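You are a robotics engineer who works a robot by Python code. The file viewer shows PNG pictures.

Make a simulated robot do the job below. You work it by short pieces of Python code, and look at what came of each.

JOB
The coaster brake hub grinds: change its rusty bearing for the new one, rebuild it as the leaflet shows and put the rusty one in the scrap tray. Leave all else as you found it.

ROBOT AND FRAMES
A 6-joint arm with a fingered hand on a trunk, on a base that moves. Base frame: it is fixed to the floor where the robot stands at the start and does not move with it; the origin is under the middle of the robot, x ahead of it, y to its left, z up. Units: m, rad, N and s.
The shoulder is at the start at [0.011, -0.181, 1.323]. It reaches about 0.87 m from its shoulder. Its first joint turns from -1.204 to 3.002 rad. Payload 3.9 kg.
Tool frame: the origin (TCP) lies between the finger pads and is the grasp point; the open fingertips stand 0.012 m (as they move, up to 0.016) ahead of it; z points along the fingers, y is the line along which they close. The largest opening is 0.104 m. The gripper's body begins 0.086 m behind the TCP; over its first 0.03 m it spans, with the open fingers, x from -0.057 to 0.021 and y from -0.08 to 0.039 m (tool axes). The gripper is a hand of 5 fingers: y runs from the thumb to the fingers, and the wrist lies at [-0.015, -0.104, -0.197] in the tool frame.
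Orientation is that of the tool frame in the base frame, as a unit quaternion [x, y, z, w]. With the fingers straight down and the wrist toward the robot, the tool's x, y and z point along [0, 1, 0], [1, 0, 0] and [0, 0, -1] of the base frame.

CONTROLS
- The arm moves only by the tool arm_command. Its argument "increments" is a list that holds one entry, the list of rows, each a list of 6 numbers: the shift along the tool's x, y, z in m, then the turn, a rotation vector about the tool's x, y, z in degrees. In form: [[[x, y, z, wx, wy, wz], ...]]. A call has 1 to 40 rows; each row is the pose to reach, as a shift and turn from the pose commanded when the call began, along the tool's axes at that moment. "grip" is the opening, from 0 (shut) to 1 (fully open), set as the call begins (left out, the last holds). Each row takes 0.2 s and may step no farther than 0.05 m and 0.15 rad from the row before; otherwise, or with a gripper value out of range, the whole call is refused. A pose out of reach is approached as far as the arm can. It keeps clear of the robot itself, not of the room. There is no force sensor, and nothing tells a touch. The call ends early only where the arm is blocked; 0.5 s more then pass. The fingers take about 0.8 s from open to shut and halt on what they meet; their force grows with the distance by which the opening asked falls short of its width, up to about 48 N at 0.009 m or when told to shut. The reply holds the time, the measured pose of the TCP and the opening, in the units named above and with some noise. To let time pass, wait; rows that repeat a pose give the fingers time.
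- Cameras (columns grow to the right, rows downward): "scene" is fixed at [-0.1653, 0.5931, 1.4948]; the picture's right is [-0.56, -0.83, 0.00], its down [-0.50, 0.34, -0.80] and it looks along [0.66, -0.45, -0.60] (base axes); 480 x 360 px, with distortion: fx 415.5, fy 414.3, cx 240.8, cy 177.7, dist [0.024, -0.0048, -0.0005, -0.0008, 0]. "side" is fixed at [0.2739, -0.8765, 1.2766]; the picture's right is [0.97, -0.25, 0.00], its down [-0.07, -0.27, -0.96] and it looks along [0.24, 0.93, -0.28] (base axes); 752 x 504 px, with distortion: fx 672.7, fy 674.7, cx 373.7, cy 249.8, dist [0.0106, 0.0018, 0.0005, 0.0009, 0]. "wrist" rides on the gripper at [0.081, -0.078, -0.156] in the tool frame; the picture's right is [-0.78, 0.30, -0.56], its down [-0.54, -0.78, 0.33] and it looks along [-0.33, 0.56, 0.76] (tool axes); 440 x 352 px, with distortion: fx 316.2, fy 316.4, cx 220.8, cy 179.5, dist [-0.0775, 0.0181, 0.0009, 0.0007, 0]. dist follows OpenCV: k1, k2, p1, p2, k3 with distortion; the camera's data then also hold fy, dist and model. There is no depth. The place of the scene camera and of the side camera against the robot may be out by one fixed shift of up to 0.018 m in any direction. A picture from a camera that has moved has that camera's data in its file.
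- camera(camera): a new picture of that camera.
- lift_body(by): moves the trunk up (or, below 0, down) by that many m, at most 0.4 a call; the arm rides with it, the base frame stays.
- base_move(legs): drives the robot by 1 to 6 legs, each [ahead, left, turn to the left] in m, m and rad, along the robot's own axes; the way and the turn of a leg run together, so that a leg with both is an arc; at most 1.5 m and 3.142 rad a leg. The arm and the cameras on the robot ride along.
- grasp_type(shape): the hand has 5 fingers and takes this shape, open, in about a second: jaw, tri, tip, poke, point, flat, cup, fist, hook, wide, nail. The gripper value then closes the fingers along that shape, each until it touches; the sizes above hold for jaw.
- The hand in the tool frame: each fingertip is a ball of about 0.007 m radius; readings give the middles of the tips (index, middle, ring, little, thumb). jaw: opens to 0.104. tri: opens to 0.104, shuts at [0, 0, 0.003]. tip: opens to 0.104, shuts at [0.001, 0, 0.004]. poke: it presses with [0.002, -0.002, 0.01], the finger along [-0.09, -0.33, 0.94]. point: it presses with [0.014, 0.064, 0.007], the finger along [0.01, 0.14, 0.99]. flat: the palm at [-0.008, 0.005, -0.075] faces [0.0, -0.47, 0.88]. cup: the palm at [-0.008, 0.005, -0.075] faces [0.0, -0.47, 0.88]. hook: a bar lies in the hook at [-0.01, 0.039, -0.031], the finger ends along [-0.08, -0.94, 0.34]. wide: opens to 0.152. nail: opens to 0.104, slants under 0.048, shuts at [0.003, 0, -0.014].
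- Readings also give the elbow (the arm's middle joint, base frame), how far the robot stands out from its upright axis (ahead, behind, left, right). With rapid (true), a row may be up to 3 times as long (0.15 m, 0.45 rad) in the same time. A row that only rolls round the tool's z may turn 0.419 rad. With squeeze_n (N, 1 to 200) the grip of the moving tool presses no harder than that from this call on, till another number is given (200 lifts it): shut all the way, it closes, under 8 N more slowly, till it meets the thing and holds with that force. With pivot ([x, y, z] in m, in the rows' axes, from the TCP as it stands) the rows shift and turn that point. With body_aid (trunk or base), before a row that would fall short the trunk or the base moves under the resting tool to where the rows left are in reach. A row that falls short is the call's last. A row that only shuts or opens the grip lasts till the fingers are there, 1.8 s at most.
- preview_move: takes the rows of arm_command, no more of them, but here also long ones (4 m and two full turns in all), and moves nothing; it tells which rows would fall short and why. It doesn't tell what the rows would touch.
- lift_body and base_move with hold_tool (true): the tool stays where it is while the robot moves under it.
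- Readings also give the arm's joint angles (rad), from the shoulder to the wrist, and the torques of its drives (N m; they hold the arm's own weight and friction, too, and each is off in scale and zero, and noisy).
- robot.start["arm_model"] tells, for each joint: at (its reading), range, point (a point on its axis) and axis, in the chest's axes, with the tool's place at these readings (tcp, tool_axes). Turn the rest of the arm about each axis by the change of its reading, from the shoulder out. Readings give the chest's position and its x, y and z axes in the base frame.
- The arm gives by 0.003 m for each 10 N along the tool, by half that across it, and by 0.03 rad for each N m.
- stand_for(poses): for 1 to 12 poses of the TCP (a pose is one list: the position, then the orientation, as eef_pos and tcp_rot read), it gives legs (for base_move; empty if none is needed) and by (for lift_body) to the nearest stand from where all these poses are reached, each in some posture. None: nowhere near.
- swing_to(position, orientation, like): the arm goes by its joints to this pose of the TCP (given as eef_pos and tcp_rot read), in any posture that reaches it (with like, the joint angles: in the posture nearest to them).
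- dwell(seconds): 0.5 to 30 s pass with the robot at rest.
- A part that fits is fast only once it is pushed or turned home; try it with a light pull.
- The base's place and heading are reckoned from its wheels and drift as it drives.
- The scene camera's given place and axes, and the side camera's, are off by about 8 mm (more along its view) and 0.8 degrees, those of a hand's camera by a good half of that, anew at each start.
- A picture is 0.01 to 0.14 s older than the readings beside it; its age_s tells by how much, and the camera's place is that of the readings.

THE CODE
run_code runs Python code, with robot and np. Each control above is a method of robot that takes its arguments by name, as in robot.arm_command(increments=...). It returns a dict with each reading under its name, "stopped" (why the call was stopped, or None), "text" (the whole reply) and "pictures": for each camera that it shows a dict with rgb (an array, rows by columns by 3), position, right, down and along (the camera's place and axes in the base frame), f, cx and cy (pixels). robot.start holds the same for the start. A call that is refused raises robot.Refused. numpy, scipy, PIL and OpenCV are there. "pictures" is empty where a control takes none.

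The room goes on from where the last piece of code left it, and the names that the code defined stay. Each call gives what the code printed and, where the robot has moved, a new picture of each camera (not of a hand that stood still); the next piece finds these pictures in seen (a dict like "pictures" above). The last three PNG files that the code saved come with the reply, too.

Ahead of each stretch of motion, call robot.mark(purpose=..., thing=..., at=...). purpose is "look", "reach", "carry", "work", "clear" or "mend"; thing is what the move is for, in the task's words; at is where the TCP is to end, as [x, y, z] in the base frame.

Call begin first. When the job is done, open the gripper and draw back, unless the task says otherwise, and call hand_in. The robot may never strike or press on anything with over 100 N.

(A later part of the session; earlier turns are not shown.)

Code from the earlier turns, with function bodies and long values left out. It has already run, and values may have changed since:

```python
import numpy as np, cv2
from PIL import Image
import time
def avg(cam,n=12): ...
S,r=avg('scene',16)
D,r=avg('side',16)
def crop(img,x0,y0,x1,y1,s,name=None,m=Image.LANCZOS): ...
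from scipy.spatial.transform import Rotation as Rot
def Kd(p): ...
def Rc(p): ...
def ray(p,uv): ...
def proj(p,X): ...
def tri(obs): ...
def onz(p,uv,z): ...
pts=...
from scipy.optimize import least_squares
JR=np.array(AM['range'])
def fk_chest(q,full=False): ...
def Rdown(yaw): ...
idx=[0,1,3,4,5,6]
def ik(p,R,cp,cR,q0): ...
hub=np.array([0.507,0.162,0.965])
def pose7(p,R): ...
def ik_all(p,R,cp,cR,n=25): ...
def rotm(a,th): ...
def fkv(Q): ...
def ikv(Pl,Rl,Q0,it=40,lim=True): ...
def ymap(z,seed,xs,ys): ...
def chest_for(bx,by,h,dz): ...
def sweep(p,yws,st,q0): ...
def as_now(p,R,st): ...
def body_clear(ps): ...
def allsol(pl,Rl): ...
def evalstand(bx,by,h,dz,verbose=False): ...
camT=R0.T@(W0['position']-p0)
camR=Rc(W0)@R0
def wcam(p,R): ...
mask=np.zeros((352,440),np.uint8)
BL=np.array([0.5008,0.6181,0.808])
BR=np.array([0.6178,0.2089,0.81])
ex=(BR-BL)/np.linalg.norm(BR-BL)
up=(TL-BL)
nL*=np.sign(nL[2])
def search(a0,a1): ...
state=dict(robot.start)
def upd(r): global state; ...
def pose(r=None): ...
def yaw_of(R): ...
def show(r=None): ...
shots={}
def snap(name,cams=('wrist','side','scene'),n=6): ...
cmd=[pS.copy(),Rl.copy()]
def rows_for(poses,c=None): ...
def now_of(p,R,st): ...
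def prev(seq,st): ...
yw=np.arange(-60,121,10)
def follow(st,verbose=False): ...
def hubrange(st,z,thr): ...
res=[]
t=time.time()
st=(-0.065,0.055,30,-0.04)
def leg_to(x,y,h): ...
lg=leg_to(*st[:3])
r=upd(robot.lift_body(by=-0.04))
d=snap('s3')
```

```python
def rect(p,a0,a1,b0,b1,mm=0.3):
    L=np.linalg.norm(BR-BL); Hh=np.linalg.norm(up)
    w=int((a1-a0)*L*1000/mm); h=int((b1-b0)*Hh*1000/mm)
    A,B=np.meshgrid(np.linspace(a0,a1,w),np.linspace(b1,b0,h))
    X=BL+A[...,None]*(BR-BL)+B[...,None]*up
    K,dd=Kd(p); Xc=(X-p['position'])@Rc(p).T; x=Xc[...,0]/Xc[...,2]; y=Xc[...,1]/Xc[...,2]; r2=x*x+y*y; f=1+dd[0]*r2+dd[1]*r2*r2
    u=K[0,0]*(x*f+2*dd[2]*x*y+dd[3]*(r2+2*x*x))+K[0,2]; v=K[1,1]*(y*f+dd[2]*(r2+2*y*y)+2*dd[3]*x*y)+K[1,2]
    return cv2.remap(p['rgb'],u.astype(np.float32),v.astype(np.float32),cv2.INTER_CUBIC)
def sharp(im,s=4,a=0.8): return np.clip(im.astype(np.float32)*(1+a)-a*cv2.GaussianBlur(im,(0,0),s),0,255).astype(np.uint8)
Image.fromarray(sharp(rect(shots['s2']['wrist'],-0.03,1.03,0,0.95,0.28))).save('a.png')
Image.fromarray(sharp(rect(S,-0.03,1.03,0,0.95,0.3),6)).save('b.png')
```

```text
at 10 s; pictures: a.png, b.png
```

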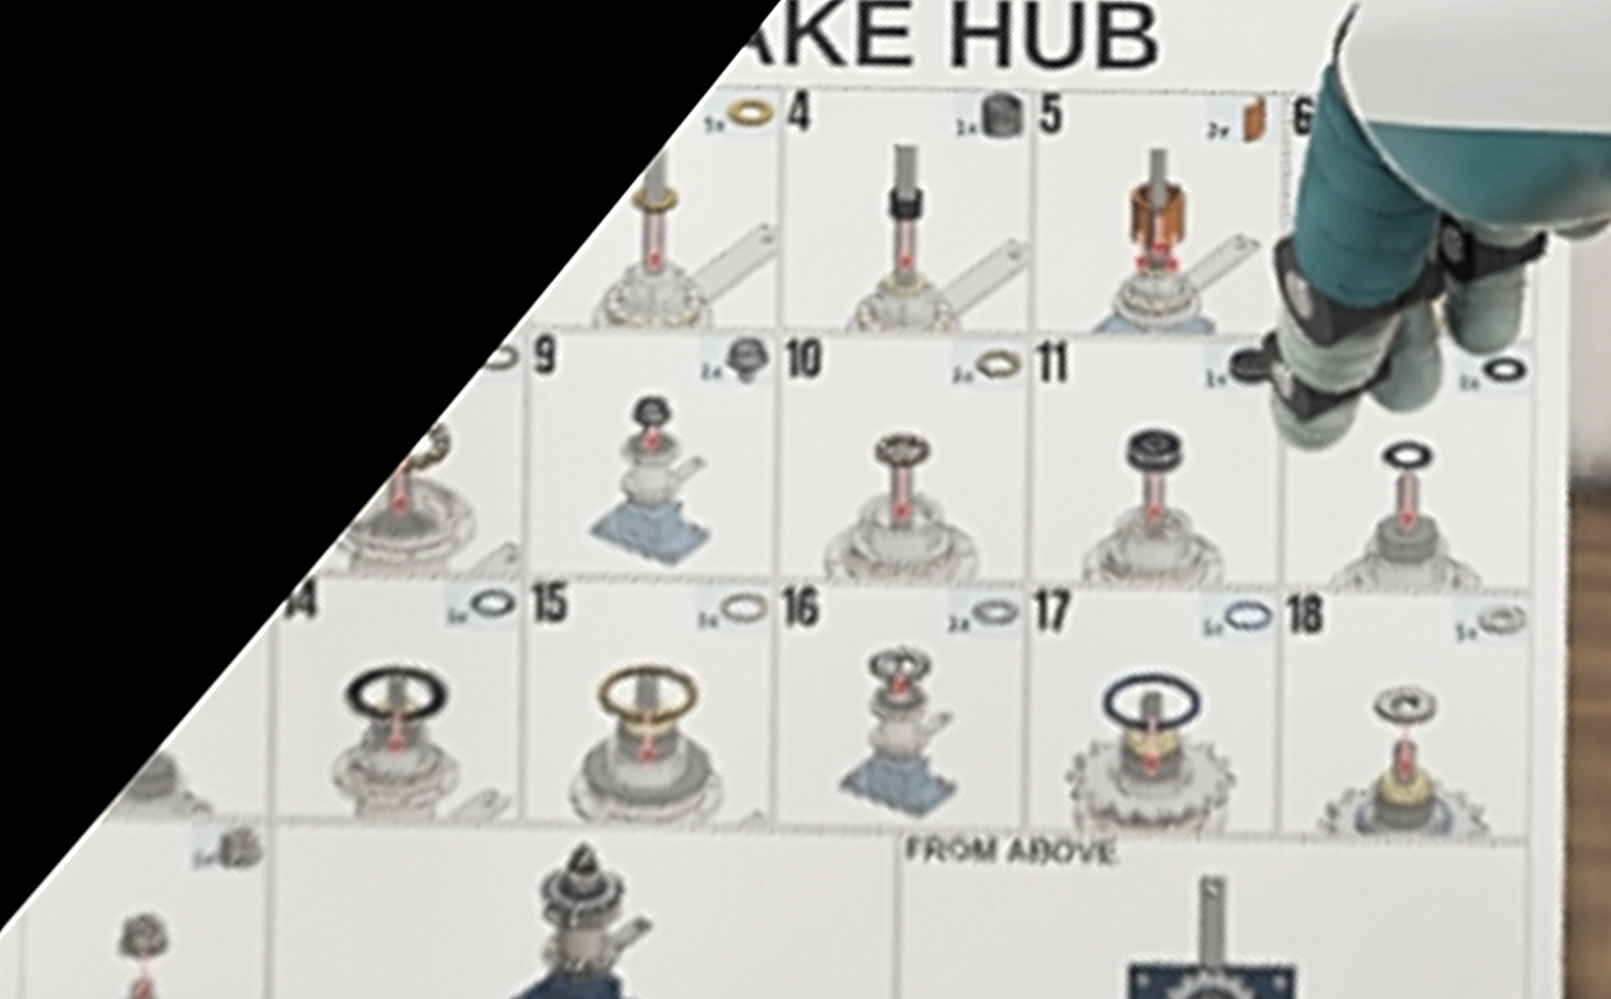

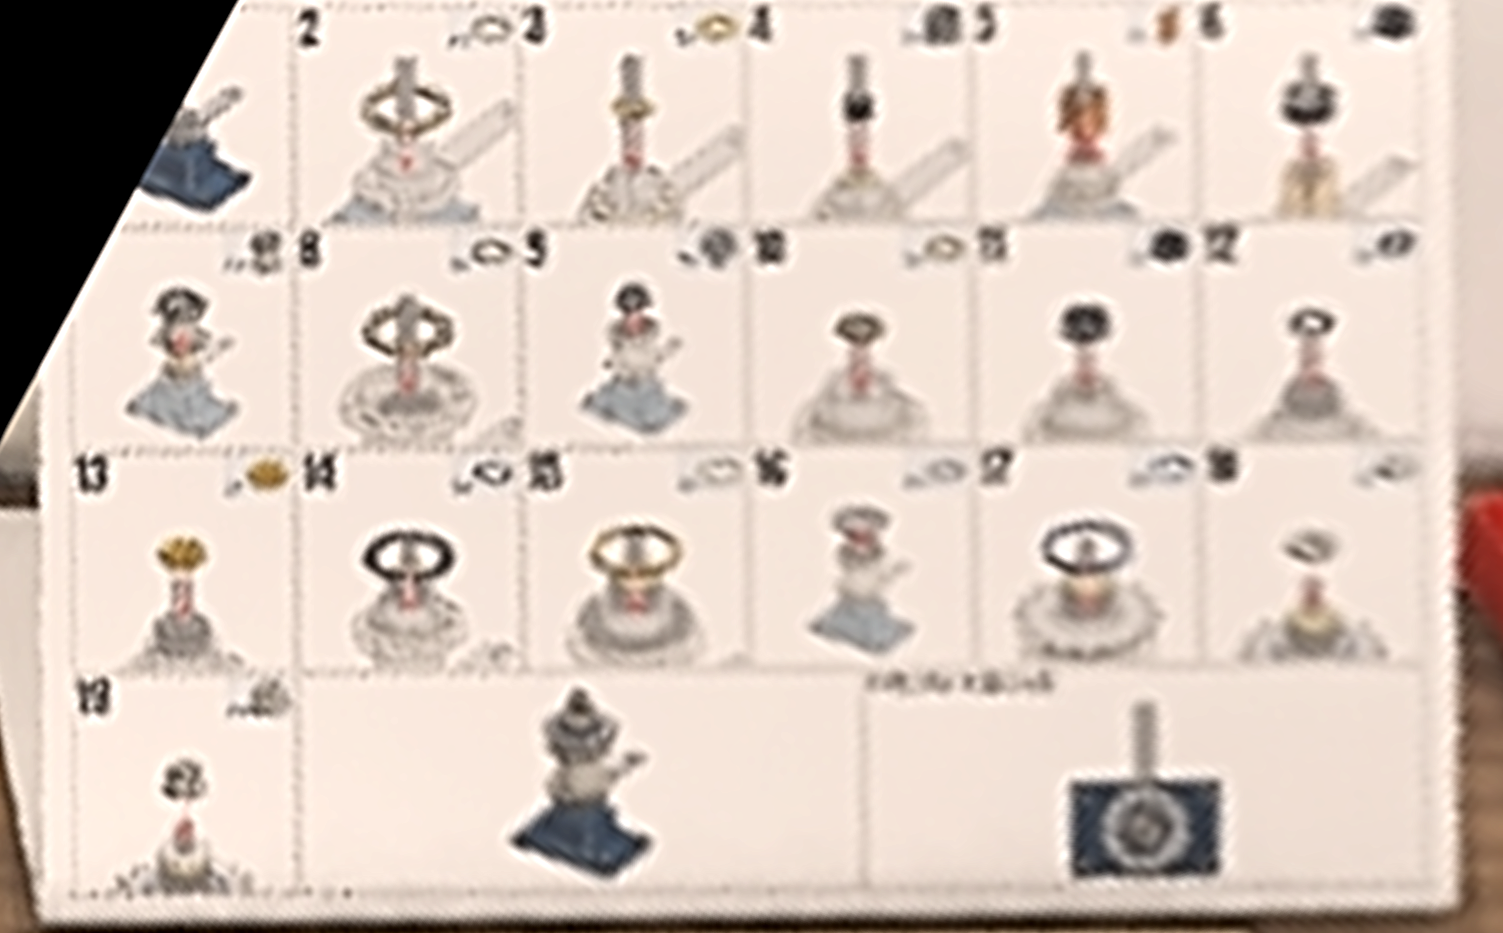

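```python
w2,w3=shots['s2']['wrist'],shots['s3']['wrist']
def c3(u,v,s=3): return ((u+.5)/s-.5,(v+.5)/s-.5)
for k,(a,b,z) in {'boltA':((86,976),(93,982),0.818),'boltC':((214,893),(233,888),0.818),'L3':((102,519),(111,485),0.8294),'armhole':((432,897),(472,893),0.865),'leafBR':((441,828),(473,819),0.81),'matcorner':((334,708),(360,686),0.812)}.items():
    print(k,tri([(w2,c3(*a)),(w3,c3(*b))])[0],onz(w2,c3(*a),z),onz(w3,c3(*b),z))
print(onz(w2,c3(298,1058),0.947),onz(w2,c3(315,1058),0.97))
```

```text
boltA [0.4406 0.2045 0.9196] [0.4463 0.1993 0.818 ] [0.4459 0.1979 0.818 ]
boltC [0.4944 0.212  0.8157] [0.494  0.2123 0.818 ] [0.494  0.2118 0.818 ]
L3 [0.4926 0.3853 0.7715] [0.4839 0.3648 0.8294] [0.4834 0.3626 0.8294]
armhole [0.5598 0.1846 0.8643] [0.5596 0.1851 0.865 ] [0.5594 0.1843 0.865 ]
leafBR [0.6032 0.2052 0.7839] [0.5927 0.2063 0.81  ] [0.5917 0.206  0.81  ]
matcorner [0.5571 0.27   0.8207] [0.5601 0.2707 0.812 ] [0.5601 0.2714 0.812 ]
[0.482  0.1674 0.947 ] [0.4812 0.1702 0.97  ]
at 10 s; pictures: none, as the robot has not moved
```

```python
from scipy.spatial.transform import Slerp
log=[]
def interp(p0,R0,p1,R1,ds=0.04,da=0.13,nmin=1):
    ang=np.linalg.norm(Rot.from_matrix(R0.T@R1).as_rotvec()); n=max(nmin,int(np.ceil(max(np.linalg.norm(p1-p0)/ds,ang/da)-1e-9)))
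    rv=Rot.from_matrix(R0.T@R1).as_rotvec()
    return [(p0+(p1-p0)*k/n,R0@Rot.from_rotvec(rv*k/n).as_matrix()) for k in range(1,n+1)]
def run(poses,grip=None,sq=None,quiet=False,**kw):
    global cmd
    while poses:
        part,poses=poses[:40],poses[40:]
        a=dict(increments=[rows_for(part)],**kw)
        if grip is not None: a['grip']=float(np.clip(grip/0.104,0,1))
        if sq is not None: a['squeeze_n']=sq
        r=upd(robot.arm_command(**a)); cmd=[np.array(part[-1][0],float),np.array(part[-1][1])]
        p,R=pose(r); err=p-cmd[0]; ea=np.degrees(Rot.from_matrix(R@cmd[1].T).as_rotvec())
        log.append((r['time_s'],cmd[0].copy(),cmd[1].copy(),p,R,r['gripper_width'],r['joint angles'],r['joint torques']))
        if not quiet or r['stopped']: print('t %.1f'%r['time_s'],'p',p,'yaw %.1f'%yaw_of(R),'err mm',(err*1e3).round(1),'deg',ea.round(2),'w %.4f'%r['gripper_width'],r['stopped'] or '')
        if r['stopped']: print(r['text']); raise RuntimeError('stopped')
    return r
def path(*wps):
    # each: (p, yaw or R, step)
    out=[]; p0,R0=cmd
    for w in wps:
        p=np.array(w[0],float); R=Rdown(w[1]) if np.isscalar(w[1]) else w[1]
        out+=interp(p0,R0,p,R,*w[2:]); p0,R0=p,R
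    return out
def mark(pu,th,at): robot.mark(purpose=pu,thing=th,at=[float(x) for x in at])
def tool_from_cam(c):
    R=Rc(c).T@camR; return c['position']-R@camT,R
for k in('s1','s2','s3'):
    p,R=tool_from_cam(shots[k]['wrist']); print(p-np.array(shots[k]['state']['eef_pos']),yaw_of(R),np.degrees(R[:2,2]))
cmd=[pose()[0],Rdown(yaw_of(tool_from_cam(w3)[1]))]
mark('reach','axle nut',[0.483,0.163,1.015])
r=upd(robot.grasp_type(shape='tip')); print(r['fingertips'],r['gripper_width'])
run(path(([0.483,0.163,1.015],30,0.03)),grip=0.05)
print(state['fingertips'],state['chest position'],state['trunk travel left (down, up)'])
d=snap('s4'); crop(d['wrist']['rgb'],0,0,440,352,3,'a.png'); crop(d['side']['rgb'],280,130,440,370,5,'b.png')
```

```text
[-0.0002  0.0008 -0.0015] 16.656741231522314 [0.1911 0.0977]
[-0.0017  0.0021 -0.0004] 46.41313469820763 [-0.0128  0.1267]
[-0.0016  0.001  -0.0006] 46.50554419022007 [0.0401 0.2018]
[[0.0005, 0.0583, 0.0037], [-0.0087, -0.0033, -0.0447], [-0.0245, -0.0076, -0.0494], [-0.0366, -0.0093, -0.0555], [0.0003, -0.0597, 0.0025]] 0.0989
t 11.9 p [0.4833 0.1631 1.015 ] yaw 29.7 err mm [0.3 0.1 0. ] deg [ 0.21  0.14 -0.26] w 0.0425 
[[0.0011, 0.0243, 0.0044], [-0.0085, -0.0041, -0.0481], [-0.0255, -0.0059, -0.0559], [-0.0359, -0.0087, -0.0623], [0.0002, -0.0285, 0.0031]] [-0.0923, 0.0407, 1.2814] [-0.385, 0.072]
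at 12 s; pictures: scene, wrist, side, a.png, b.png
```

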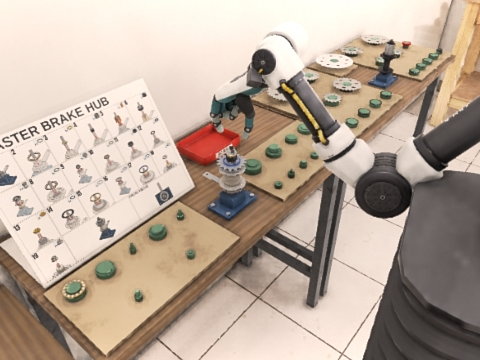

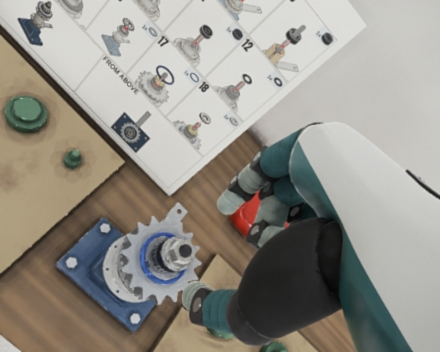

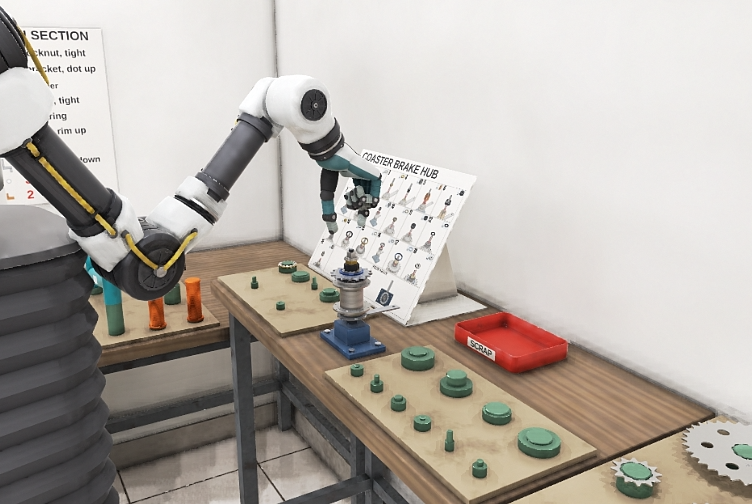

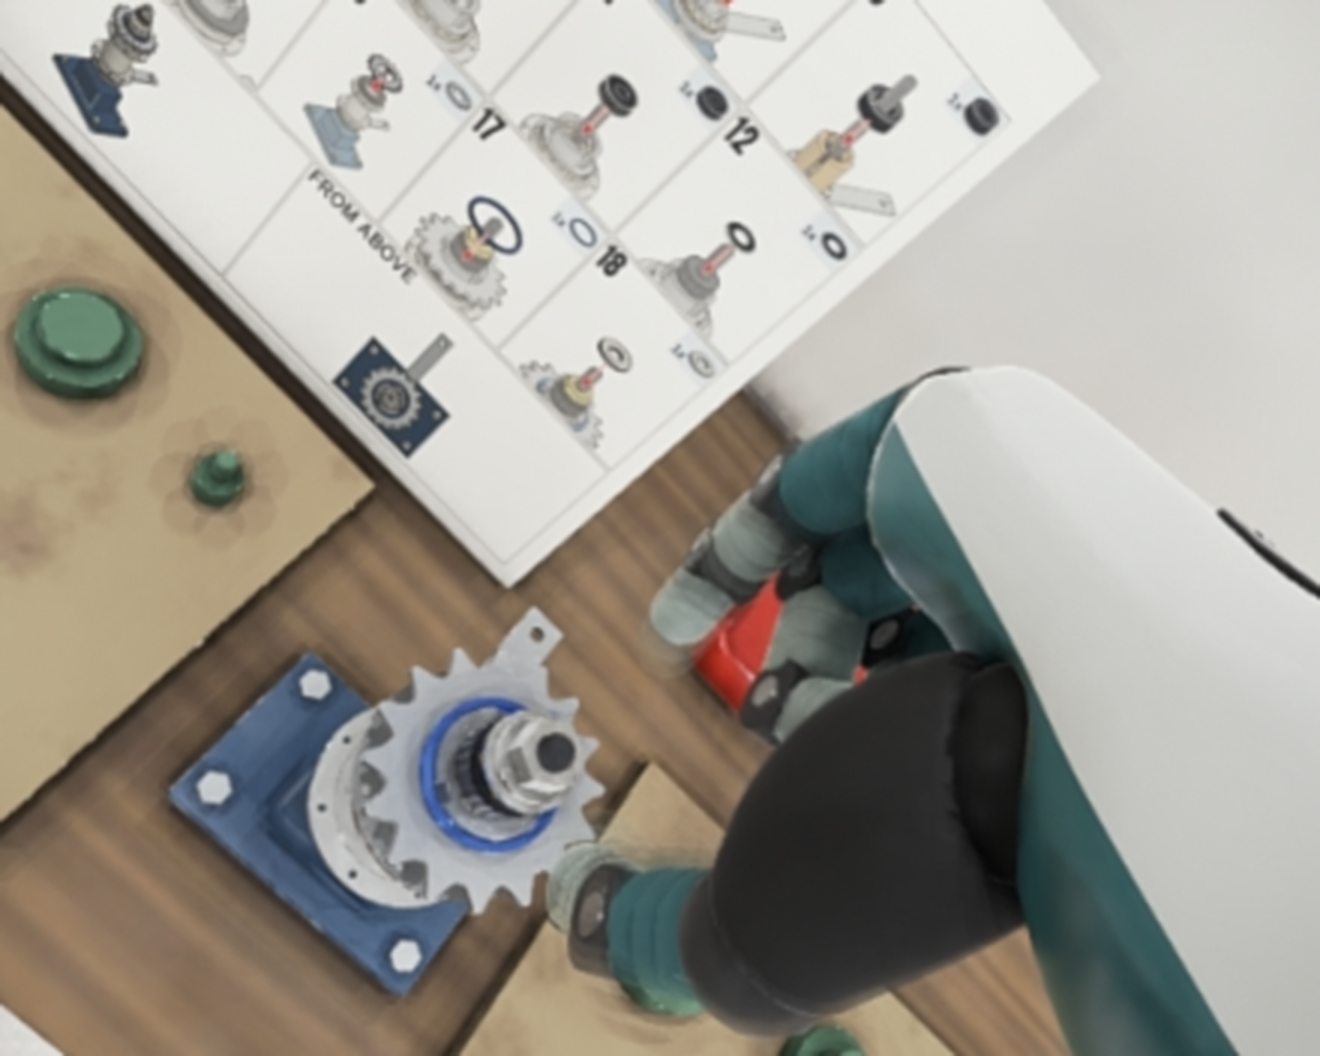

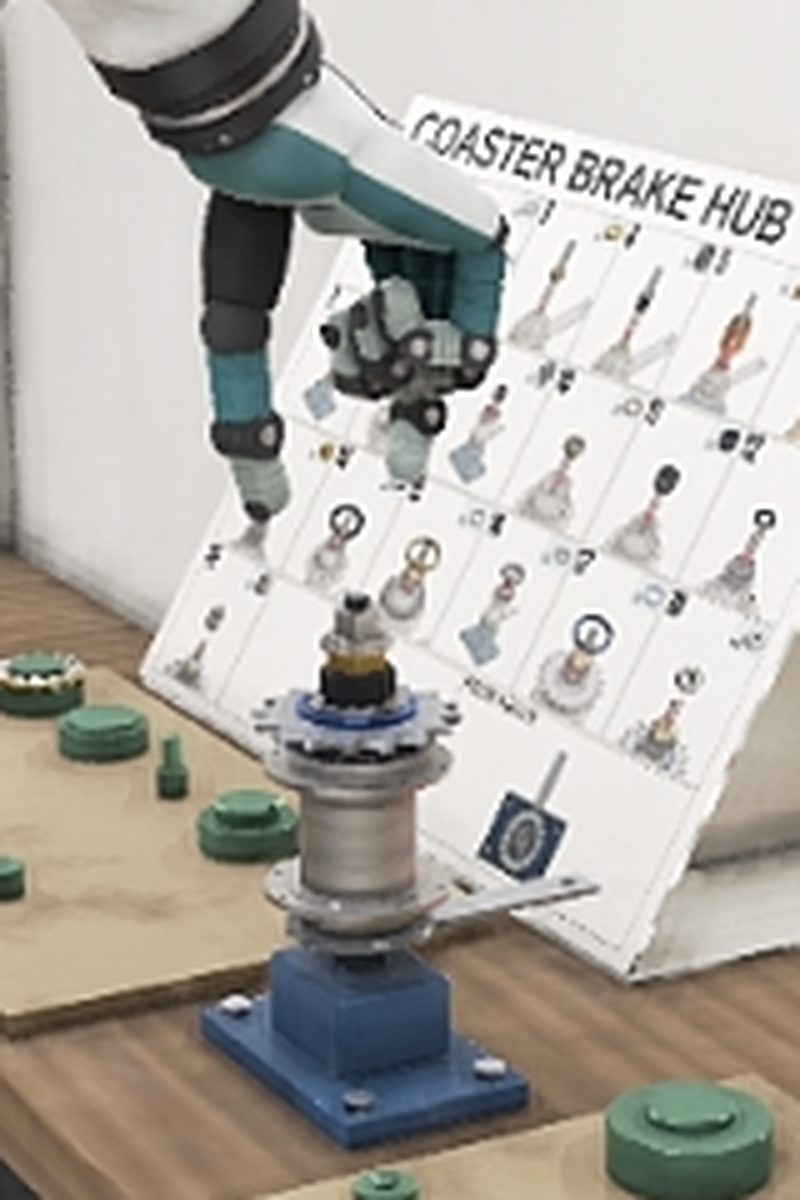

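```python
def snap(name,cams=('wrist','side','scene'),n=4):
    d={}
    for c in cams:
        ims=[];pos=[];Rs=[]
        for i in range(n+1):
            p=robot.camera(camera=c)['pictures'][c]
            if i or c!=cams[0]: ims.append(p['rgb'].astype(np.float32)); pos.append(p['position']); Rs.append(Rc(p))
        p=dict(p); m=np.mean(ims,0); p['rgb']=np.clip(m+.5,0,255).astype(np.uint8)
        p['position']=np.mean(pos,0); p['pos_sd']=np.std(pos,0); M=Rot.from_matrix(np.array(Rs)).mean().as_matrix(); p['right'],p['down'],p['along']=M
        d[c]=p
    d['state']={k:v for k,v in state.items() if k not in('pictures','text')}; d['cmd']=[cmd[0].copy(),cmd[1].copy()]
    shots[name]=d; return d
d=snap('s4')
print(d['wrist']['position'],d['wrist']['pos_sd'],state['pictures']['wrist']['position'] if 'wrist' in state['pictures'] else None)
rr=robot.preview_move(increments=[[[0,0,0,0,0,0]]]); print(rr['text'])
print(cmd[0]+np.array(state['fingertips'])@cmd[1].T)
def view(c,x0,y0,x1,y1,s,name=None,curves=(),pts=(),grid=0):
    im=np.array(crop(c['rgb'],x0,y0,x1,y1,s,None,Image.BICUBIC)).copy()
    f=lambda uv:((np.asarray(uv)-[x0,y0]+.5)*s-.5)
    if grid:
        for u in range(-(-x0//grid)*grid,x1,grid):
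            X=int(f([u,0])[0]); cv2.line(im,(X,0),(X,8),(255,255,0),1); cv2.putText(im,str(u),(X+2,18),0,0.4,(255,0,0),1)
        for v in range(-(-y0//grid)*grid,y1,grid):
            Y=int(f([0,v])[1]); cv2.line(im,(0,Y),(8,Y),(255,255,0),1); cv2.putText(im,str(v),(10,Y+4),0,0.4,(255,0,0),1)
    for X,col in curves:
        for q in f(proj(c,X)): cv2.circle(im,(int(round(q[0])),int(round(q[1]))),1,col,-1)
    for X in pts:
        q=f(proj(c,X)[0]); cv2.drawMarker(im,(int(round(q[0])),int(round(q[1]))),(255,0,255),cv2.MARKER_CROSS,9,1)
    if name: Image.fromarray(im).save(name)
    return im
def circ(c,r,n=36,R=np.eye(3)):
    a=np.linspace(0,2*np.pi,n,endpoint=False); return np.array(c)+np.c_[r*np.cos(a),r*np.sin(a),0*a]@R.T
def ball(cam,c,r=0.007):
    v=c-cam['position']; v/=np.linalg.norm(v); a=np.cross(v,[0,0,1]); a/=np.linalg.norm(a); return circ(c,r,24,np.array([a,np.cross(v,a),v]).T)
w=d['wrist']; tips=cmd[0]+np.array(state['fingertips'])@cmd[1].T
view(w,130,170,270,330,7,'a.png',[(ball(w,tips[i]),(255,0,0)) for i in(0,4)],[[0.483,0.163,0.974]],10)
```

```text
[0.374  0.1938 1.171 ] [0. 0. 0.] None
every row is in reach
fingertips at the last pose, as now bent (base frame): [[0.511, 0.179, 1.01], [0.485, 0.154, 1.061], [0.49, 0.138, 1.069], [0.495, 0.127, 1.076], [0.457, 0.148, 1.011]]
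[[0.5035 0.1761 1.0106]
 [0.4837 0.1536 1.0631]
 [0.4906 0.138  1.0709]
 [0.4934 0.1276 1.0773]
 [0.4582 0.1489 1.0119]]
at 12 s; pictures: scene, wrist, side, a.png
```

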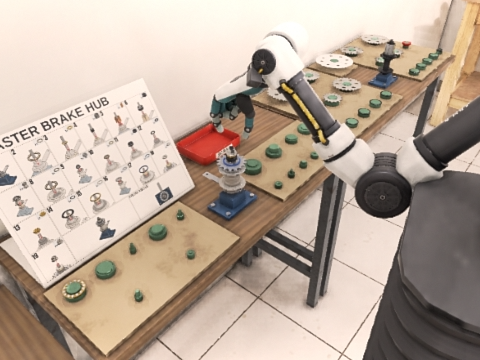

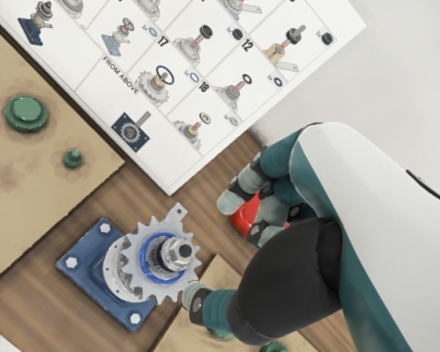

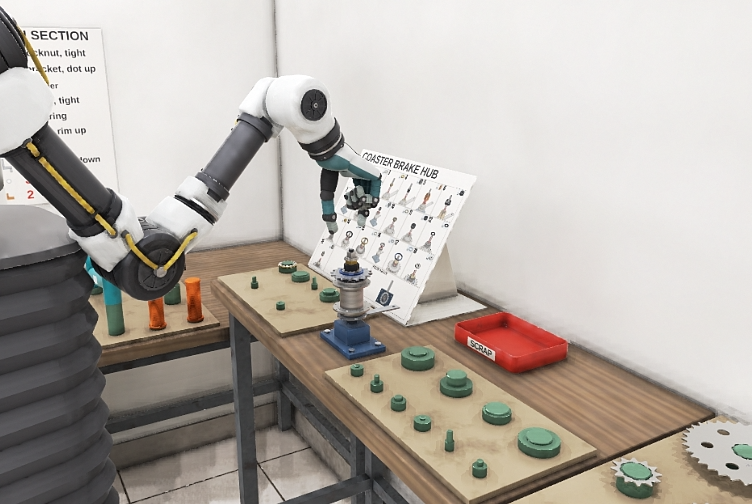

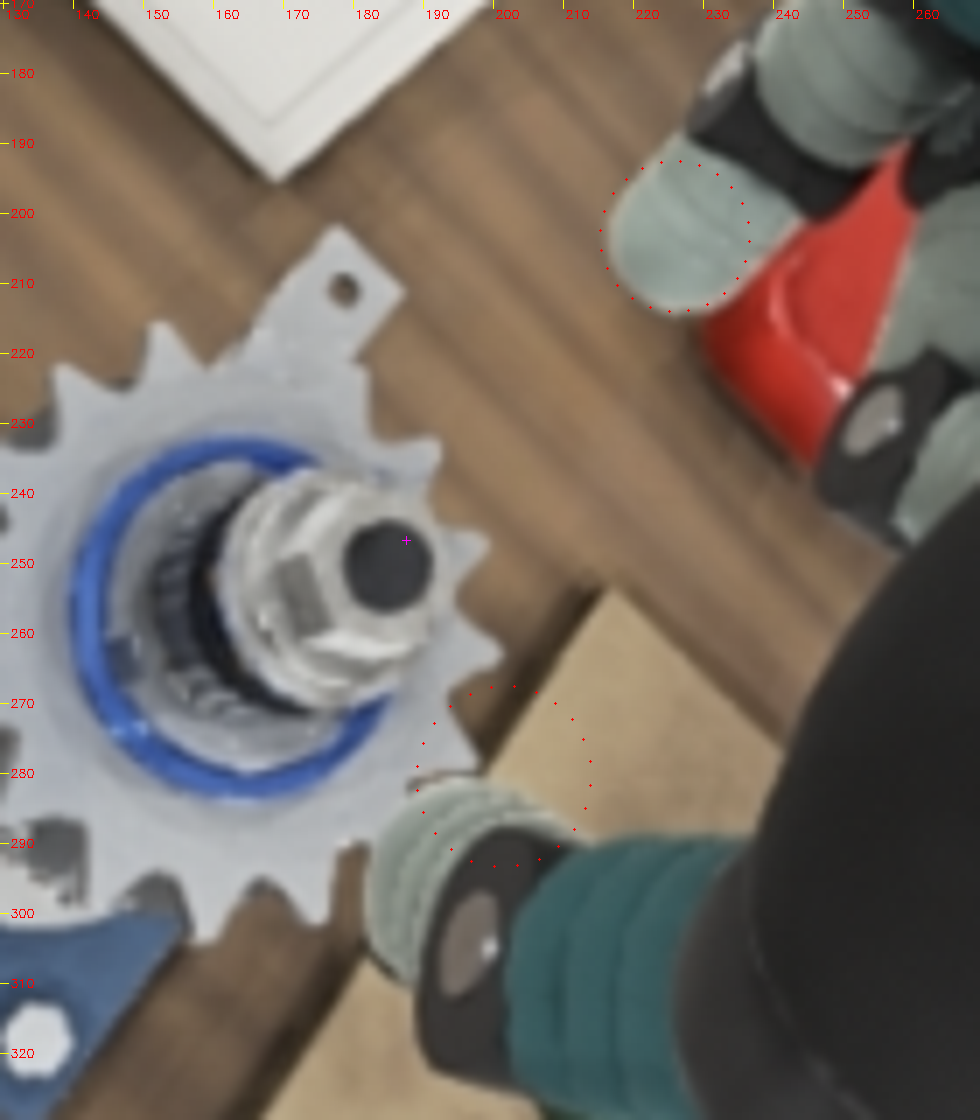

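```python
camT=np.array([0.081,-0.078,-0.156])
def projv(c,X):
    K,dd=Kd(c); Xc=(X-c['position'])@Rc(c).T; x=Xc[...,0]/Xc[...,2]; y=Xc[...,1]/Xc[...,2]; r2=x*x+y*y; f=1+dd[0]*r2+dd[1]*r2*r2
    return np.stack([K[0,0]*(x*f+2*dd[2]*x*y+dd[3]*(r2+2*x*x))+K[0,2],K[1,1]*(y*f+dd[2]*(r2+2*y*y)+2*dd[3]*x*y)+K[1,2]],-1)
def patch(c,X0,e1,e2,half,res,gray=True):
    a=np.arange(-half,half+res/2,res); A,B=np.meshgrid(a,a); uv=projv(c,X0+A[...,None]*e1+B[...,None]*e2).astype(np.float32)
    im=cv2.remap(c['rgb'],uv[...,0],uv[...,1],cv2.INTER_CUBIC)
    return (im.astype(np.float32)),uv
def match(cref,c,X0,e1,e2,half=0.012,srch=0.012,res=0.0004,X1=None):
    X1=X0 if X1 is None else X1
    t,uvr=patch(cref,X0,e1,e2,half,res); im,uv=patch(c,X1,e1,e2,half+srch,res)
    m=cv2.matchTemplate(im,t,cv2.TM_CCOEFF_NORMED); _,sc,_,(i,j)=cv2.minMaxLoc(m)
    if not(0<i<m.shape[1]-1 and 0<j<m.shape[0]-1): return None,0
    di=0.5*(m[j,i-1]-m[j,i+1])/(m[j,i-1]-2*m[j,i]+m[j,i+1]); dj=0.5*(m[j-1,i]-m[j+1,i])/(m[j-1,i]-2*m[j,i]+m[j+1,i])
    X=X1+e1*((i+di)*res-srch)+e2*((j+dj)*res-srch)
    return projv(c,X),sc
maskd=cv2.dilate(mask,np.ones((41,41),np.uint8))
def free(c,uv,m=14):
    Hh,Ww=c['rgb'].shape[:2]
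    if not(m<uv[0]<Ww-m and m<uv[1]<Hh-m): return False
    return True if Ww!=440 else not maskd[int(uv[1]),int(uv[0])]
w4=shots['s4']['wrist']
OBS={}   # landmark -> {view:(u,v)}
eu=up/np.linalg.norm(up); offL=np.array([-0.025,-0.002,0])
views={'s2':w2,'s3':w3,'s4':w4}
for i,a in enumerate(np.linspace(0.2,0.95,12)):
    for j,b in enumerate(np.linspace(0.1,0.85,8)):
        X0=BL+offL+(BR-BL)*a+up*b; vs=[k for k in('s3','s4','s2') if free(views[k],projv(views[k],X0))]
        if len(vs)<2: continue
        t,_=patch(views[vs[0]],X0,ex,eu,0.014,0.0004)
        if t.mean(2).std()<18: continue
        o={vs[0]:projv(views[vs[0]],X0)}
        for k in vs[1:]:
            uv,sc=match(views[vs[0]],views[k],X0,ex,eu,0.014)
            if sc>0.9: o[k]=uv
        if len(o)>1: OBS['lf%d_%d'%(i,j)]=o
E1,E2=np.eye(3)[:2]
for k,(uv4,z,hf) in {'boltA':((213,788),0.818,0.007),'boltC':((315,684),0.818,0.007),'armhole':((537,634),0.865,0.005),'L3':((80,327),0.829,0.016),'matcornerL':((374,487),0.812,0.006)}.items():
    uv4=np.array(c3(*uv4)); X0=onz(w4,uv4,z); o={'s4':uv4}
    for v in('s2','s3'):
        uv,sc=match(w4,views[v],X0,E1,E2,hf,0.008,0.00025); print(k,v,np.round(sc,2),end=';')
        if sc>0.8: o[v]=uv
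    OBS[k]=o
print(len(OBS))
view(w3,205,130,305,215,9,'a.png',grid=10); view(w3,145,290,225,352,9,'b.png',grid=10)
```

```text
boltA s2 0.99;boltA s3 0.99;boltC s2 0.99;boltC s3 0.97;armhole s2 0.97;armhole s3 0.97;L3 s2 0.85;L3 s3 0.87;matcornerL s2 0.99;matcornerL s3 0.99;48
at 12 s; pictures: a.png, b.png
```

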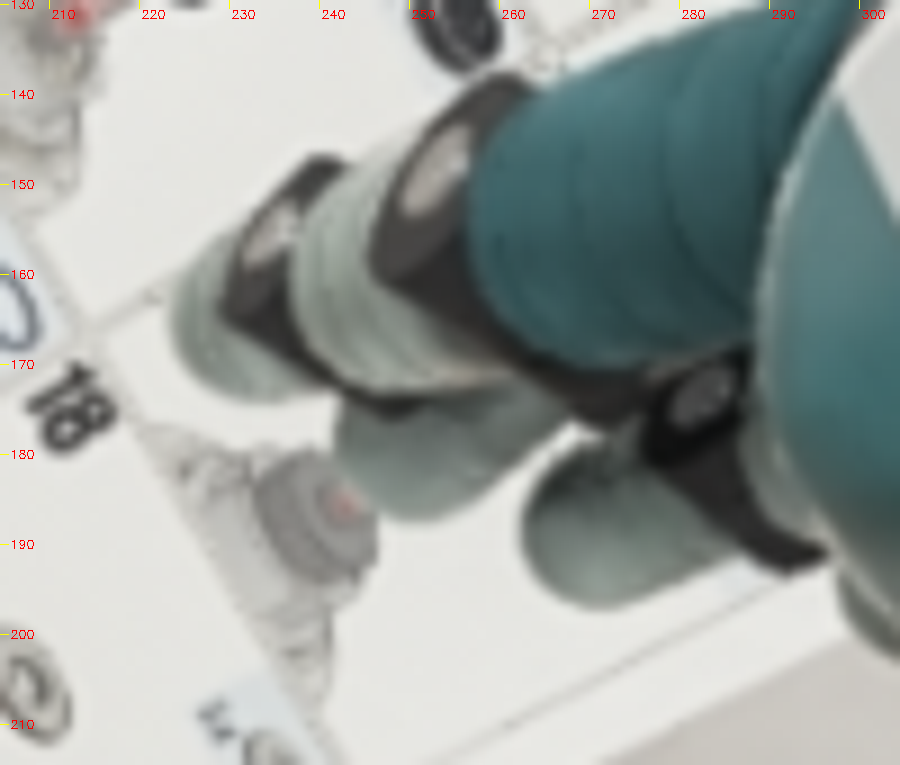

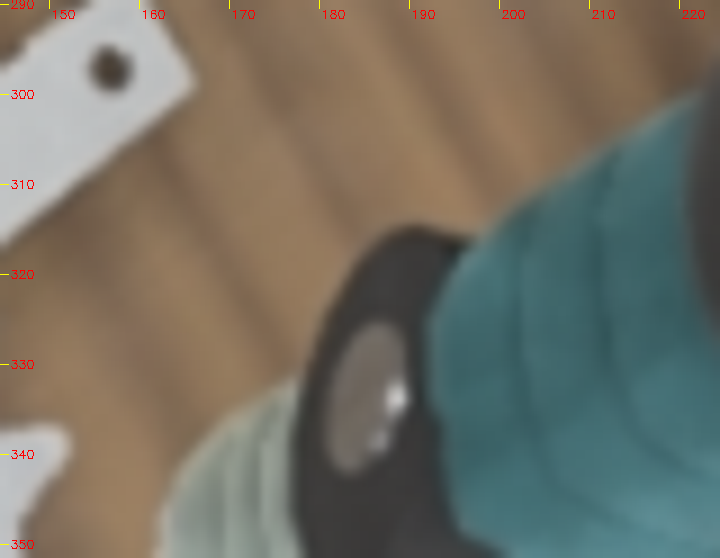

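```python
from scipy.sparse import lil_matrix
TIPS=[([0.0057,0.0579,0.0036],(233.2,164.7),0.5),([-0.0105,0.059,0.0041],(250.8,178.1),0.5),([-0.0281,0.0581,0.0007],(271.5,188.2),0.5),([0.0003,-0.0597,0.0025],(177,351),2.0),
([0.0009,0.0322,0.0044],(226.7,203.7),1.0),([0.0002,-0.030,0.0031],(195.1,294),1.2)]
def fixcam(c,x):   # x: shift (cam axes for wrist) and rotvec in camera axes
    c=dict(c); R=Rc(c); c['position']=c['position']+R.T@x[:3]; M=Rot.from_rotvec(x[3:]).as_matrix()@R; c['right'],c['down'],c['along']=M; return c
for k,(a,b) in pts.items(): OBS.setdefault(k,{}).update({'S':np.array(a,float),'D':np.array(b,float)})
OBS['axle top']['s4']=np.array([185.0,250.4]); OBS['boltB']['s4']=np.array(c3(405,957))
OBS['leafBR']={'S':np.array((194.7,186)),'D':np.array((406,325.5)),'s2':np.array(c3(441,828)),'s3':np.array(c3(473,819)),'s4':np.array(c3(510,588))}
OBS['armhole'].update({'S':np.array((206.5,174.)),'D':np.array((393.3,306.))})
OBS['matcornerL'].update({'S':np.array((178.3,201.))})
OBS['matcornerR']={'s4':np.array(c3(651,760)),'D':np.array((431,344.5))}
views['S']=S; views['D']=D
toolcam=wcam(np.zeros(3),np.eye(3))
def BA(verbose=True,x0=None):
    names=[k for k,o in OBS.items() if len(o)>1]; vn=list(views); wv=[v for v in vn if v not in('S','D')]
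    X0=np.array([tri([(views[v],uv) for v,uv in OBS[k].items() if v in wv or sum(q in wv for q in OBS[k])<2 or 'lf' not in k])[0] for k in names])
    for i,k in enumerate(names):
        if k.startswith('lf'):
            v=list(OBS[k])[0]; o,dv=ray(views[v],OBS[k][v]); X0[i]=o+dv*((BL+offL-o)@nL)/(dv@nL)
    lf=np.array([k.startswith('lf') for k in names])
    ob={v:([i for i,k in enumerate(names) if v in OBS[k]],np.array([OBS[k][v] for k in names if v in OBS[k]])) for v in vn}
    nv=len(vn); TP=np.array([t[0] for t in TIPS]); TU=np.array([t[1] for t in TIPS]); TS=np.array([t[2] for t in TIPS])
    def cams(x):
        return {v:(fixcam(views[v],x[6+6*i:12+6*i]) if v in('S','D') else fixcam(fixcam(views[v],x[:6]),x[6+6*i:12+6*i])) for i,v in enumerate(vn)}
    def f(x):
        cs=cams(x); X=x[9+6*nv:].reshape(-1,3); pl=x[6+6*nv:9+6*nv]; r=[x[:3]/0.005,x[3:6]/0.009]
        for i,v in enumerate(vn):
            e=x[6+6*i:12+6*i]; r+=[e[:3]/0.03,e[3:]/0.02] if v in('S','D') else [e[:3]/0.0003,e[3:]/0.0006]
            I,U=ob[v]
            if len(I): r.append(((projv(cs[v],X[I])-U)/np.where(lf[I],0.15,0.5)[:,None]).ravel())
        r.append(((projv(fixcam(toolcam,x[:6]),TP)-TU)/TS[:,None]).ravel())
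        Y=X[lf]-BL; r.append((Y@nL-pl[0]-pl[1]*(Y@ex)-pl[2]*(Y@eu))/0.0002)
        return np.concatenate(r)
    x=np.r_[np.zeros(9+6*nv),X0.ravel()]; x[6+6*nv]=offL@nL
    s=least_squares(f,x,loss='soft_l1',x_scale=0.005,max_nfev=40); x=s.x; cs=cams(x); X=x[9+6*nv:].reshape(-1,3)
    cov=np.linalg.inv(s.jac.T@s.jac); sd=np.sqrt(np.diag(cov))
    print('cost',s.cost,len(s.fun),'wrist',(x[:3]*1e3).round(2),np.degrees(x[3:6]).round(2),'sd',(sd[:3]*1e3).round(2),np.degrees(sd[3:6]).round(2))
    if verbose:
        for i,v in enumerate(vn): print(v,(x[6+6*i:9+6*i]*1e3).round(2),np.degrees(x[9+6*i:12+6*i]).round(2),'rms',np.sqrt(((projv(cs[v],X[ob[v][0]])-ob[v][1])**2).mean()).round(2) if len(ob[v][0]) else '')
        print('tips',(projv(fixcam(toolcam,x[:6]),TP)-TU).round(1).tolist())
        for i,k in enumerate(names):
            if not lf[i]: print(k,X[i],(sd[9+6*nv+3*i:12+6*nv+3*i]*1e3).round(1))
    return x,cs,dict(zip(names,X))
t=time.time(); xb,cs,LM=BA(); print(time.time()-t)
```

```text
cost 22.6502147973723 425 wrist [ 1.81 -4.36  5.08] [0.42 0.09 0.56] sd [1.08 1.14 1.53] [0.29 0.28 0.26]
s2 [ 0.16  0.17 -0.22] [-0.01 -0.    0.02] rms 0.07
s3 [-0.04  0.07  0.01] [ 0.02  0.   -0.02] rms 0.04
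s4 [-0.2  -0.3   0.13] [-0.01  0.    0.  ] rms 0.07
S [-1.62 13.25 -0.3 ] [ 0.47 -0.93 -0.4 ] rms 0.2
D [-19.68  -3.27 -13.62] [ 0.25 -0.31 -0.06] rms 0.15
tips [[0.2, 0.8], [-0.1, -0.8], [0.0, 1.9], [-1.8, -1.2], [0.3, -3.8], [0.3, -1.1]]
boltA [0.4505 0.1979 0.8112] [1.8 1.3 4.4]
boltC [0.4993 0.2115 0.8117] [2.2 1.3 5.6]
armhole [0.5684 0.1841 0.8518] [2.6 1.3 3.9]
L3 [0.4879 0.3651 0.8233] [2.  1.6 4.7]
matcornerL [0.5651 0.2713 0.8055] [2.7 1.3 4.8]
axle top [0.4881 0.1625 0.9669] [1.9 1.  3.1]
newbrg [0.4323 0.567  0.8225] [3.2 3.9 6.1]
L1 [0.4504 0.5001 0.8188] [2.6 3.1 5.5]
L2 [0.4684 0.4319 0.8315] [2.4 2.6 5. ]
Ls1 [0.3479 0.4719 0.8286] [2.5 3.1 5.5]
Ls2 [0.387  0.3357 0.8193] [2.  2.2 4.9]
R1 [0.5669 0.0408 0.8284] [3.1 3.  4.3]
R2 [ 0.5932 -0.0549  0.8323] [3.7 4.1 4.5]
R4 [ 0.6397 -0.2191  0.8223] [4.8 5.9 5.3]
r1 [0.4659 0.0328 0.8205] [2.5 3.1 4.5]
r2 [ 0.4816 -0.0249  0.8302] [2.8 3.7 4.5]
r3 [ 0.498  -0.0817  0.8241] [3.2 4.3 4.7]
r4 [ 0.5136 -0.1387  0.8214] [3.5 5.  5. ]
r5 [ 0.5295 -0.1952  0.8331] [3.9 5.6 5.1]
r6 [ 0.5458 -0.2527  0.8241] [4.3 6.3 5.5]
boltB [0.475  0.1097 0.8117] [2.1 2.  4.4]
matRcorner [0.4194 0.0519 0.8079] [2.3 3.  4.6]
leafBR [0.5989 0.206  0.8022] [3.  1.5 4.4]
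matcornerR [0.612  0.1064 0.8071] [3.3 2.1 4.3]
10.863446235656738
at 12 s; pictures: none, as the robot has not moved
```

```python
def ok(poses):
    for i in range(0,1):
        sub=poses if len(poses)<=40 else poses[::int(np.ceil(len(poses)/39))]+[poses[-1]]
        t=robot.preview_move(increments=[rows_for(sub)])['text'].split('\n')[0]
        if not t.startswith('every'): print(t); return False
    return True
def go(*wps,**kw):
    ps=path(*wps)
    if not ok(ps): raise RuntimeError('out of reach')
    return run(ps,**kw)
print(ok(path(([0.488,0.1625,0.985],-30),([0.488,0.1625,0.96],-30),([0.488,0.1625,0.96],-50),([0.488,0.1625,0.96],90))),ok(path(([0.488,0.1625,0.96],30),([0.488,0.1625,0.96],110))))
mark('reach','axle nut',[0.488,0.1625,0.985])
go(([0.488,0.1625,0.985],-30))
print(state['fingertips'],state['joint angles'],state['trunk travel left (down, up)'])
d=snap('s5'); w5=d['wrist']
view(fixcam(w5,xb[:6]),130,170,290,330,6,'a.png',pts=[LM['axle top']],grid=10); view(d['side'],300,200,410,300,8,'b.png',grid=10)
```

```text
would fall short: row 2, 3, 4, 5, 6, 7, 8, 9, 10, 11, 12, 13, 14, 15, 16, 17, 18, 19, 20, 21, 22 (row 2: the arm would meet the robot's body; short by 0.002 m and 0.07 rad; another posture of the arm reaches the last pose; with body_aid the robot looks for a place from which the rows are in reach)
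False True
would fall short: row 2, 3, 4, 5, 6, 7, 8, 9 (row 2: the arm would meet the robot's body; short by 0.002 m and 0.07 rad; another posture of the arm reaches the last pose; with body_aid the robot looks for a place from which the rows are in reach)
Traceback (most recent call last):
  File "code29", line 14, in <module>
    go(([0.488,0.1625,0.985],-30))
    ~~^^^^^^^^^^^^^^^^^^^^^^^^^^^^
  File "code29", line 10, in go
    if not ok(ps): raise RuntimeError('out of reach')
                   ^^^^^^^^^^^^^^^^^^^^^^^^^^^^^^^^^^
RuntimeError: out of reach
at 12 s; pictures: scene, wrist, side
```

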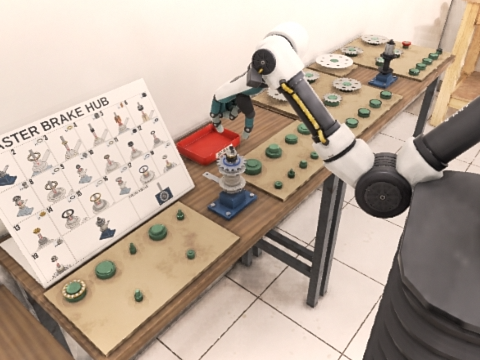

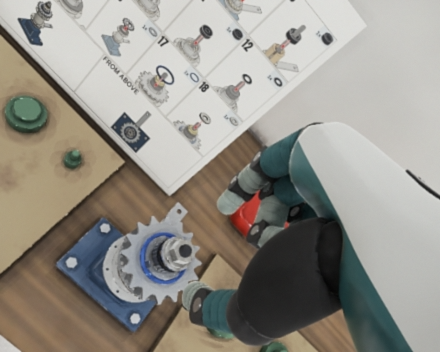

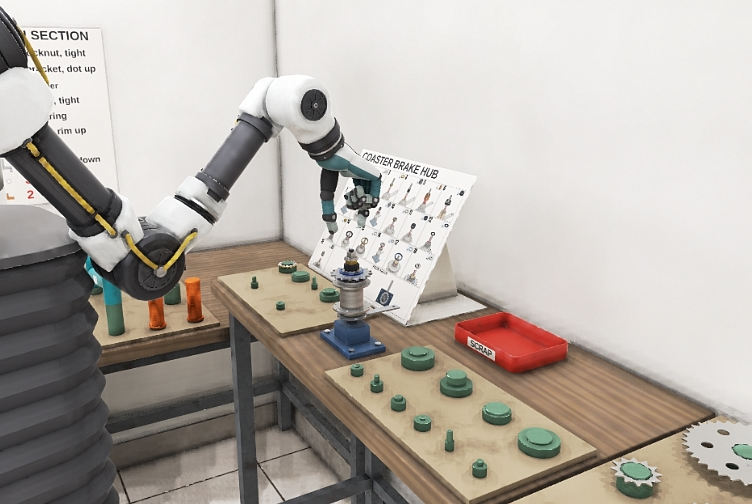

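```python
def chest_now(): return np.array(state['chest position']),np.array(state['chest axes']).T
cN,RN=chest_now(); print(cN,RN)
def chest_for(dx,dy,dh,dz):   # relative to the present stand, in base-frame axes
    Rz=Rot.from_euler('z',dh,degrees=True).as_matrix(); b=np.r_[cN[:2]+RN[:2,0]*0.03,0]
    return b+Rz@(cN-b)+[dx,dy,dz],Rz@RN
HX,HY=0.488,0.1625
rests0={k:(v[0]-0.021,v[1]-0.002) for k,v in {'R1':(0.587,0.043),'R2':(0.614,-0.052),'R3':(0.637,-0.133),'R4':(0.661,-0.215),'r1':(0.486,0.032),'r3':(0.519,-0.081),'r4':(0.535,-0.138),'r5':(0.551,-0.194),'r6':(0.5675,-0.25),'tray':(0.745,0.085),'L4':(0.525,0.30),'Ls2':(0.405,0.335)}.items()}
def hubrange(st,z,thr):
    cp,Rb=chest_for(*st); hp=(np.array([HX,HY,z])-cp)@Rb
    q0,en,_,_=ikv(hp[None],(Rb.T@Rdown(50))[None],np.array([[0.2,0.3,0,2,0.4,-1.6,0]]))
    if en[0]>1e-3: return 50,50
    Q=np.tile(q0,(2,1)); alive=np.ones(2,bool); lim=np.array([50,50])
    for k in range(1,14):
        Y=np.array([50-10*k,50+10*k]); Rw=Rot.from_euler('z',Y[:,None],degrees=True).as_matrix()@Rdown(0)
        Q,en,sv,ps=ikv(np.tile(hp,(2,1)),Rb.T@Rw,Q,it=4)
        alive&=(en<1e-3)&(sv>0.03)&(body_clear(ps)>thr)&(np.minimum(Q-JR[:,0],JR[:,1]-Q)[:,idx].min(1)>0.03)
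        lim[alive]=Y[alive]
        if not alive.any(): break
    return int(lim[0]),int(lim[1])
def follow(st,verbose=False):
    cp,Rb=chest_for(*st); n=len(yw); h0=np.array([HX,HY,1.0])
    q0,_,_,_=ikv(((h0-cp)@Rb)[None],(Rb.T@Rdown(50))[None],np.array([[0.2,0.3,0,2,0.4,-1.6,0]]))
    names=list(rests0); N=len(names)*n; Q=np.tile(q0,(N,1)); ok=np.ones(N,bool)
    E=np.repeat(np.array([list(rests0[k])+[0.89] for k in names]),n,0); Y=np.tile(yw,len(names))
    for s in list(np.linspace(0.15,1,7))+[1.5,2]:
        Pw=h0*(1-min(s,1))+E*min(s,1)-np.array([0,0,0.07])*max(s-1,0)
        Rw=Rot.from_euler('z',(50+(Y-50)*min(s,1))[:,None],degrees=True).as_matrix()@Rdown(0)
        Q,en,sv,ps=ikv((Pw-cp)@Rb,Rb.T@Rw,Q,it=6)
        ok&=(en<1e-3)&(sv>0.03)&(Q[:,5]<-0.3)&(body_clear(ps)>-0.005)&(np.minimum(Q-JR[:,0],JR[:,1]-Q)[:,idx].min(1)>0.05)
    ok=ok.reshape(len(names),n)
    if verbose:
        for k,o in zip(names,ok): print('%6s'%k,''.join('#' if v else '.' for v in o), (int(yw[o][0]),int(yw[o][-1])) if o.any() else None)
    return dict(zip(names,[int(v) for v in ok.sum(1)]))
print(hubrange((0,0,0,0),0.96,-0.005),hubrange((0,0,0,0),1.03,-0.005))
res=[]
for dx in (-0.05,-0.035,-0.02,0):
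  for dy in (-0.015,0,0.015,0.03):
    for dh in (0,3,6):
      for dz in (0.0,0.025,-0.025):
        s_=(dx,dy,dh,dz); a=hubrange(s_,0.955,0.002); b=hubrange(s_,1.03,0.002)
        if a[1]-a[0]<140 or b[1]-b[0]<100: continue
        c=follow(s_); sc=min(a[1]-a[0],180)/20+sum(min(c[k],m) for k,m in dict(R3=11,R4=10,r3=13,r4=13,r5=13,r6=12,L4=3,Ls2=3).items())
        res.append((sc,s_,a,b,list(c.values())))
res.sort(key=lambda r:-r[0])
for r in res[:12]: print(r)
```

```text
[-0.0923  0.0407  1.2814] [[ 0.8694 -0.4939  0.0148]
 [ 0.4938  0.8695  0.0066]
 [-0.0161  0.0015  0.9999]]
(20, 110) (-50, 90)
(87.0, (-0.035, -0.015, 0, -0.025), (-70, 120), (-50, 90), [16, 14, 12, 10, 18, 19, 18, 16, 14, 0, 8, 4])
(87.0, (-0.02, -0.015, 0, 0.0), (-70, 120), (-60, 100), [16, 14, 13, 10, 18, 19, 18, 16, 14, 0, 7, 3])
(87.0, (-0.02, -0.015, 3, 0.025), (-80, 130), (-60, 110), [16, 14, 12, 10, 19, 19, 18, 16, 13, 0, 10, 5])
(87.0, (-0.02, 0, 0, 0.0), (-70, 120), (-50, 100), [16, 14, 12, 10, 19, 19, 18, 16, 14, 0, 8, 4])
(86.0, (-0.02, -0.015, 0, -0.025), (-70, 110), (-50, 90), [17, 15, 13, 11, 18, 19, 18, 16, 11, 0, 7, 3])
(85.0, (-0.035, -0.015, 0, 0.0), (-80, 140), (-60, 100), [15, 14, 12, 8, 19, 19, 17, 15, 13, 0, 8, 4])
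(85.0, (-0.035, 0, 0, 0.0), (-80, 120), (-60, 100), [15, 14, 12, 8, 19, 19, 17, 15, 13, 0, 9, 5])
(85.0, (-0.035, 0, 0, -0.025), (-70, 110), (-50, 90), [16, 14, 12, 9, 19, 19, 18, 16, 11, 0, 9, 4])
(85.0, (-0.02, 0.015, 0, 0.0), (-70, 110), (-50, 100), [16, 14, 12, 9, 19, 19, 18, 16, 11, 0, 10, 4])
(84.0, (-0.05, -0.015, 0, -0.025), (-80, 130), (-60, 100), [15, 13, 11, 7, 19, 18, 17, 15, 13, 0, 8, 4])
(84.0, (-0.035, 0.015, 0, 0.0), (-70, 120), (-60, 100), [15, 13, 11, 7, 19, 19, 17, 15, 13, 0, 11, 5])
(83.0, (-0.05, -0.015, 3, 0.0), (-80, 130), (-60, 110), [15, 13, 11, 6, 19, 19, 17, 15, 13, 0, 8, 5])
at 12 s; pictures: none, as the robot has not moved
```

```python
x0,y0,h0=state['robot x, y, heading']
r=upd(robot.base_move(legs=[leg_to(x0-0.026,y0-0.002,np.degrees(h0)+1.5)],hold_tool=True)); print(r['text'])
cmd=[pose()[0],Rdown(yaw_of(pose()[1]))]
d=snap('s5',('wrist','side'))
print(ok(path(([HX,HY,0.985],-30),([HX,HY,0.96],-30),([HX,HY,0.96],-70),([HX,HY,0.96],90))),ok(path(([HX,HY,0.96],30),([HX,HY,0.96],125))))
```

```text
time_s: 13.6
eef_pos: [0.484, 0.1631, 1.0123]
tcp_rot: [0.5, 0.866, -0.001, -0.002]
gripper_width: 0.0481
shape: tip
fingertips: [[0.0006, 0.0319, 0.0036], [-0.0096, -0.0036, -0.047], [-0.0245, -0.007, -0.0541], [-0.0367, -0.0073, -0.0617], [-0.0001, -0.0328, 0.0032]]
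joint angles: [0.583, -0.086, 0.0, 1.791, -0.098, -1.714, -0.007]
joint torques: [17.76, -0.62, -0.08, 5.25, -0.6, 0.8, -0.01]
elbow: [0.1648, 0.0318, 1.0196]
trunk travel left (down, up): [-0.385, 0.072]
robot x, y, heading: [-0.1, 0.0537, 0.541]
stands out: [0.61, 0.301, 0.284, 0.297]
chest position: [-0.1184, 0.0394, 1.2813]
chest axes: [[0.8559, 0.5169, -0.0169], [-0.517, 0.856, 0.0021], [0.0156, 0.007, 0.9999]]
would fall short: row 7, 8, 9, 10, 11, 12, 13, 14, 15, 16, 17, 18, 19, 20, 21, 22, 23, 24 (row 7: the arm would meet the robot's body; short by 0.002 m and 0.087 rad; another posture of the arm reaches the last pose; with body_aid the robot looks for a place from which the rows are in reach)
False True
at 14 s; pictures: scene, wrist, side
```

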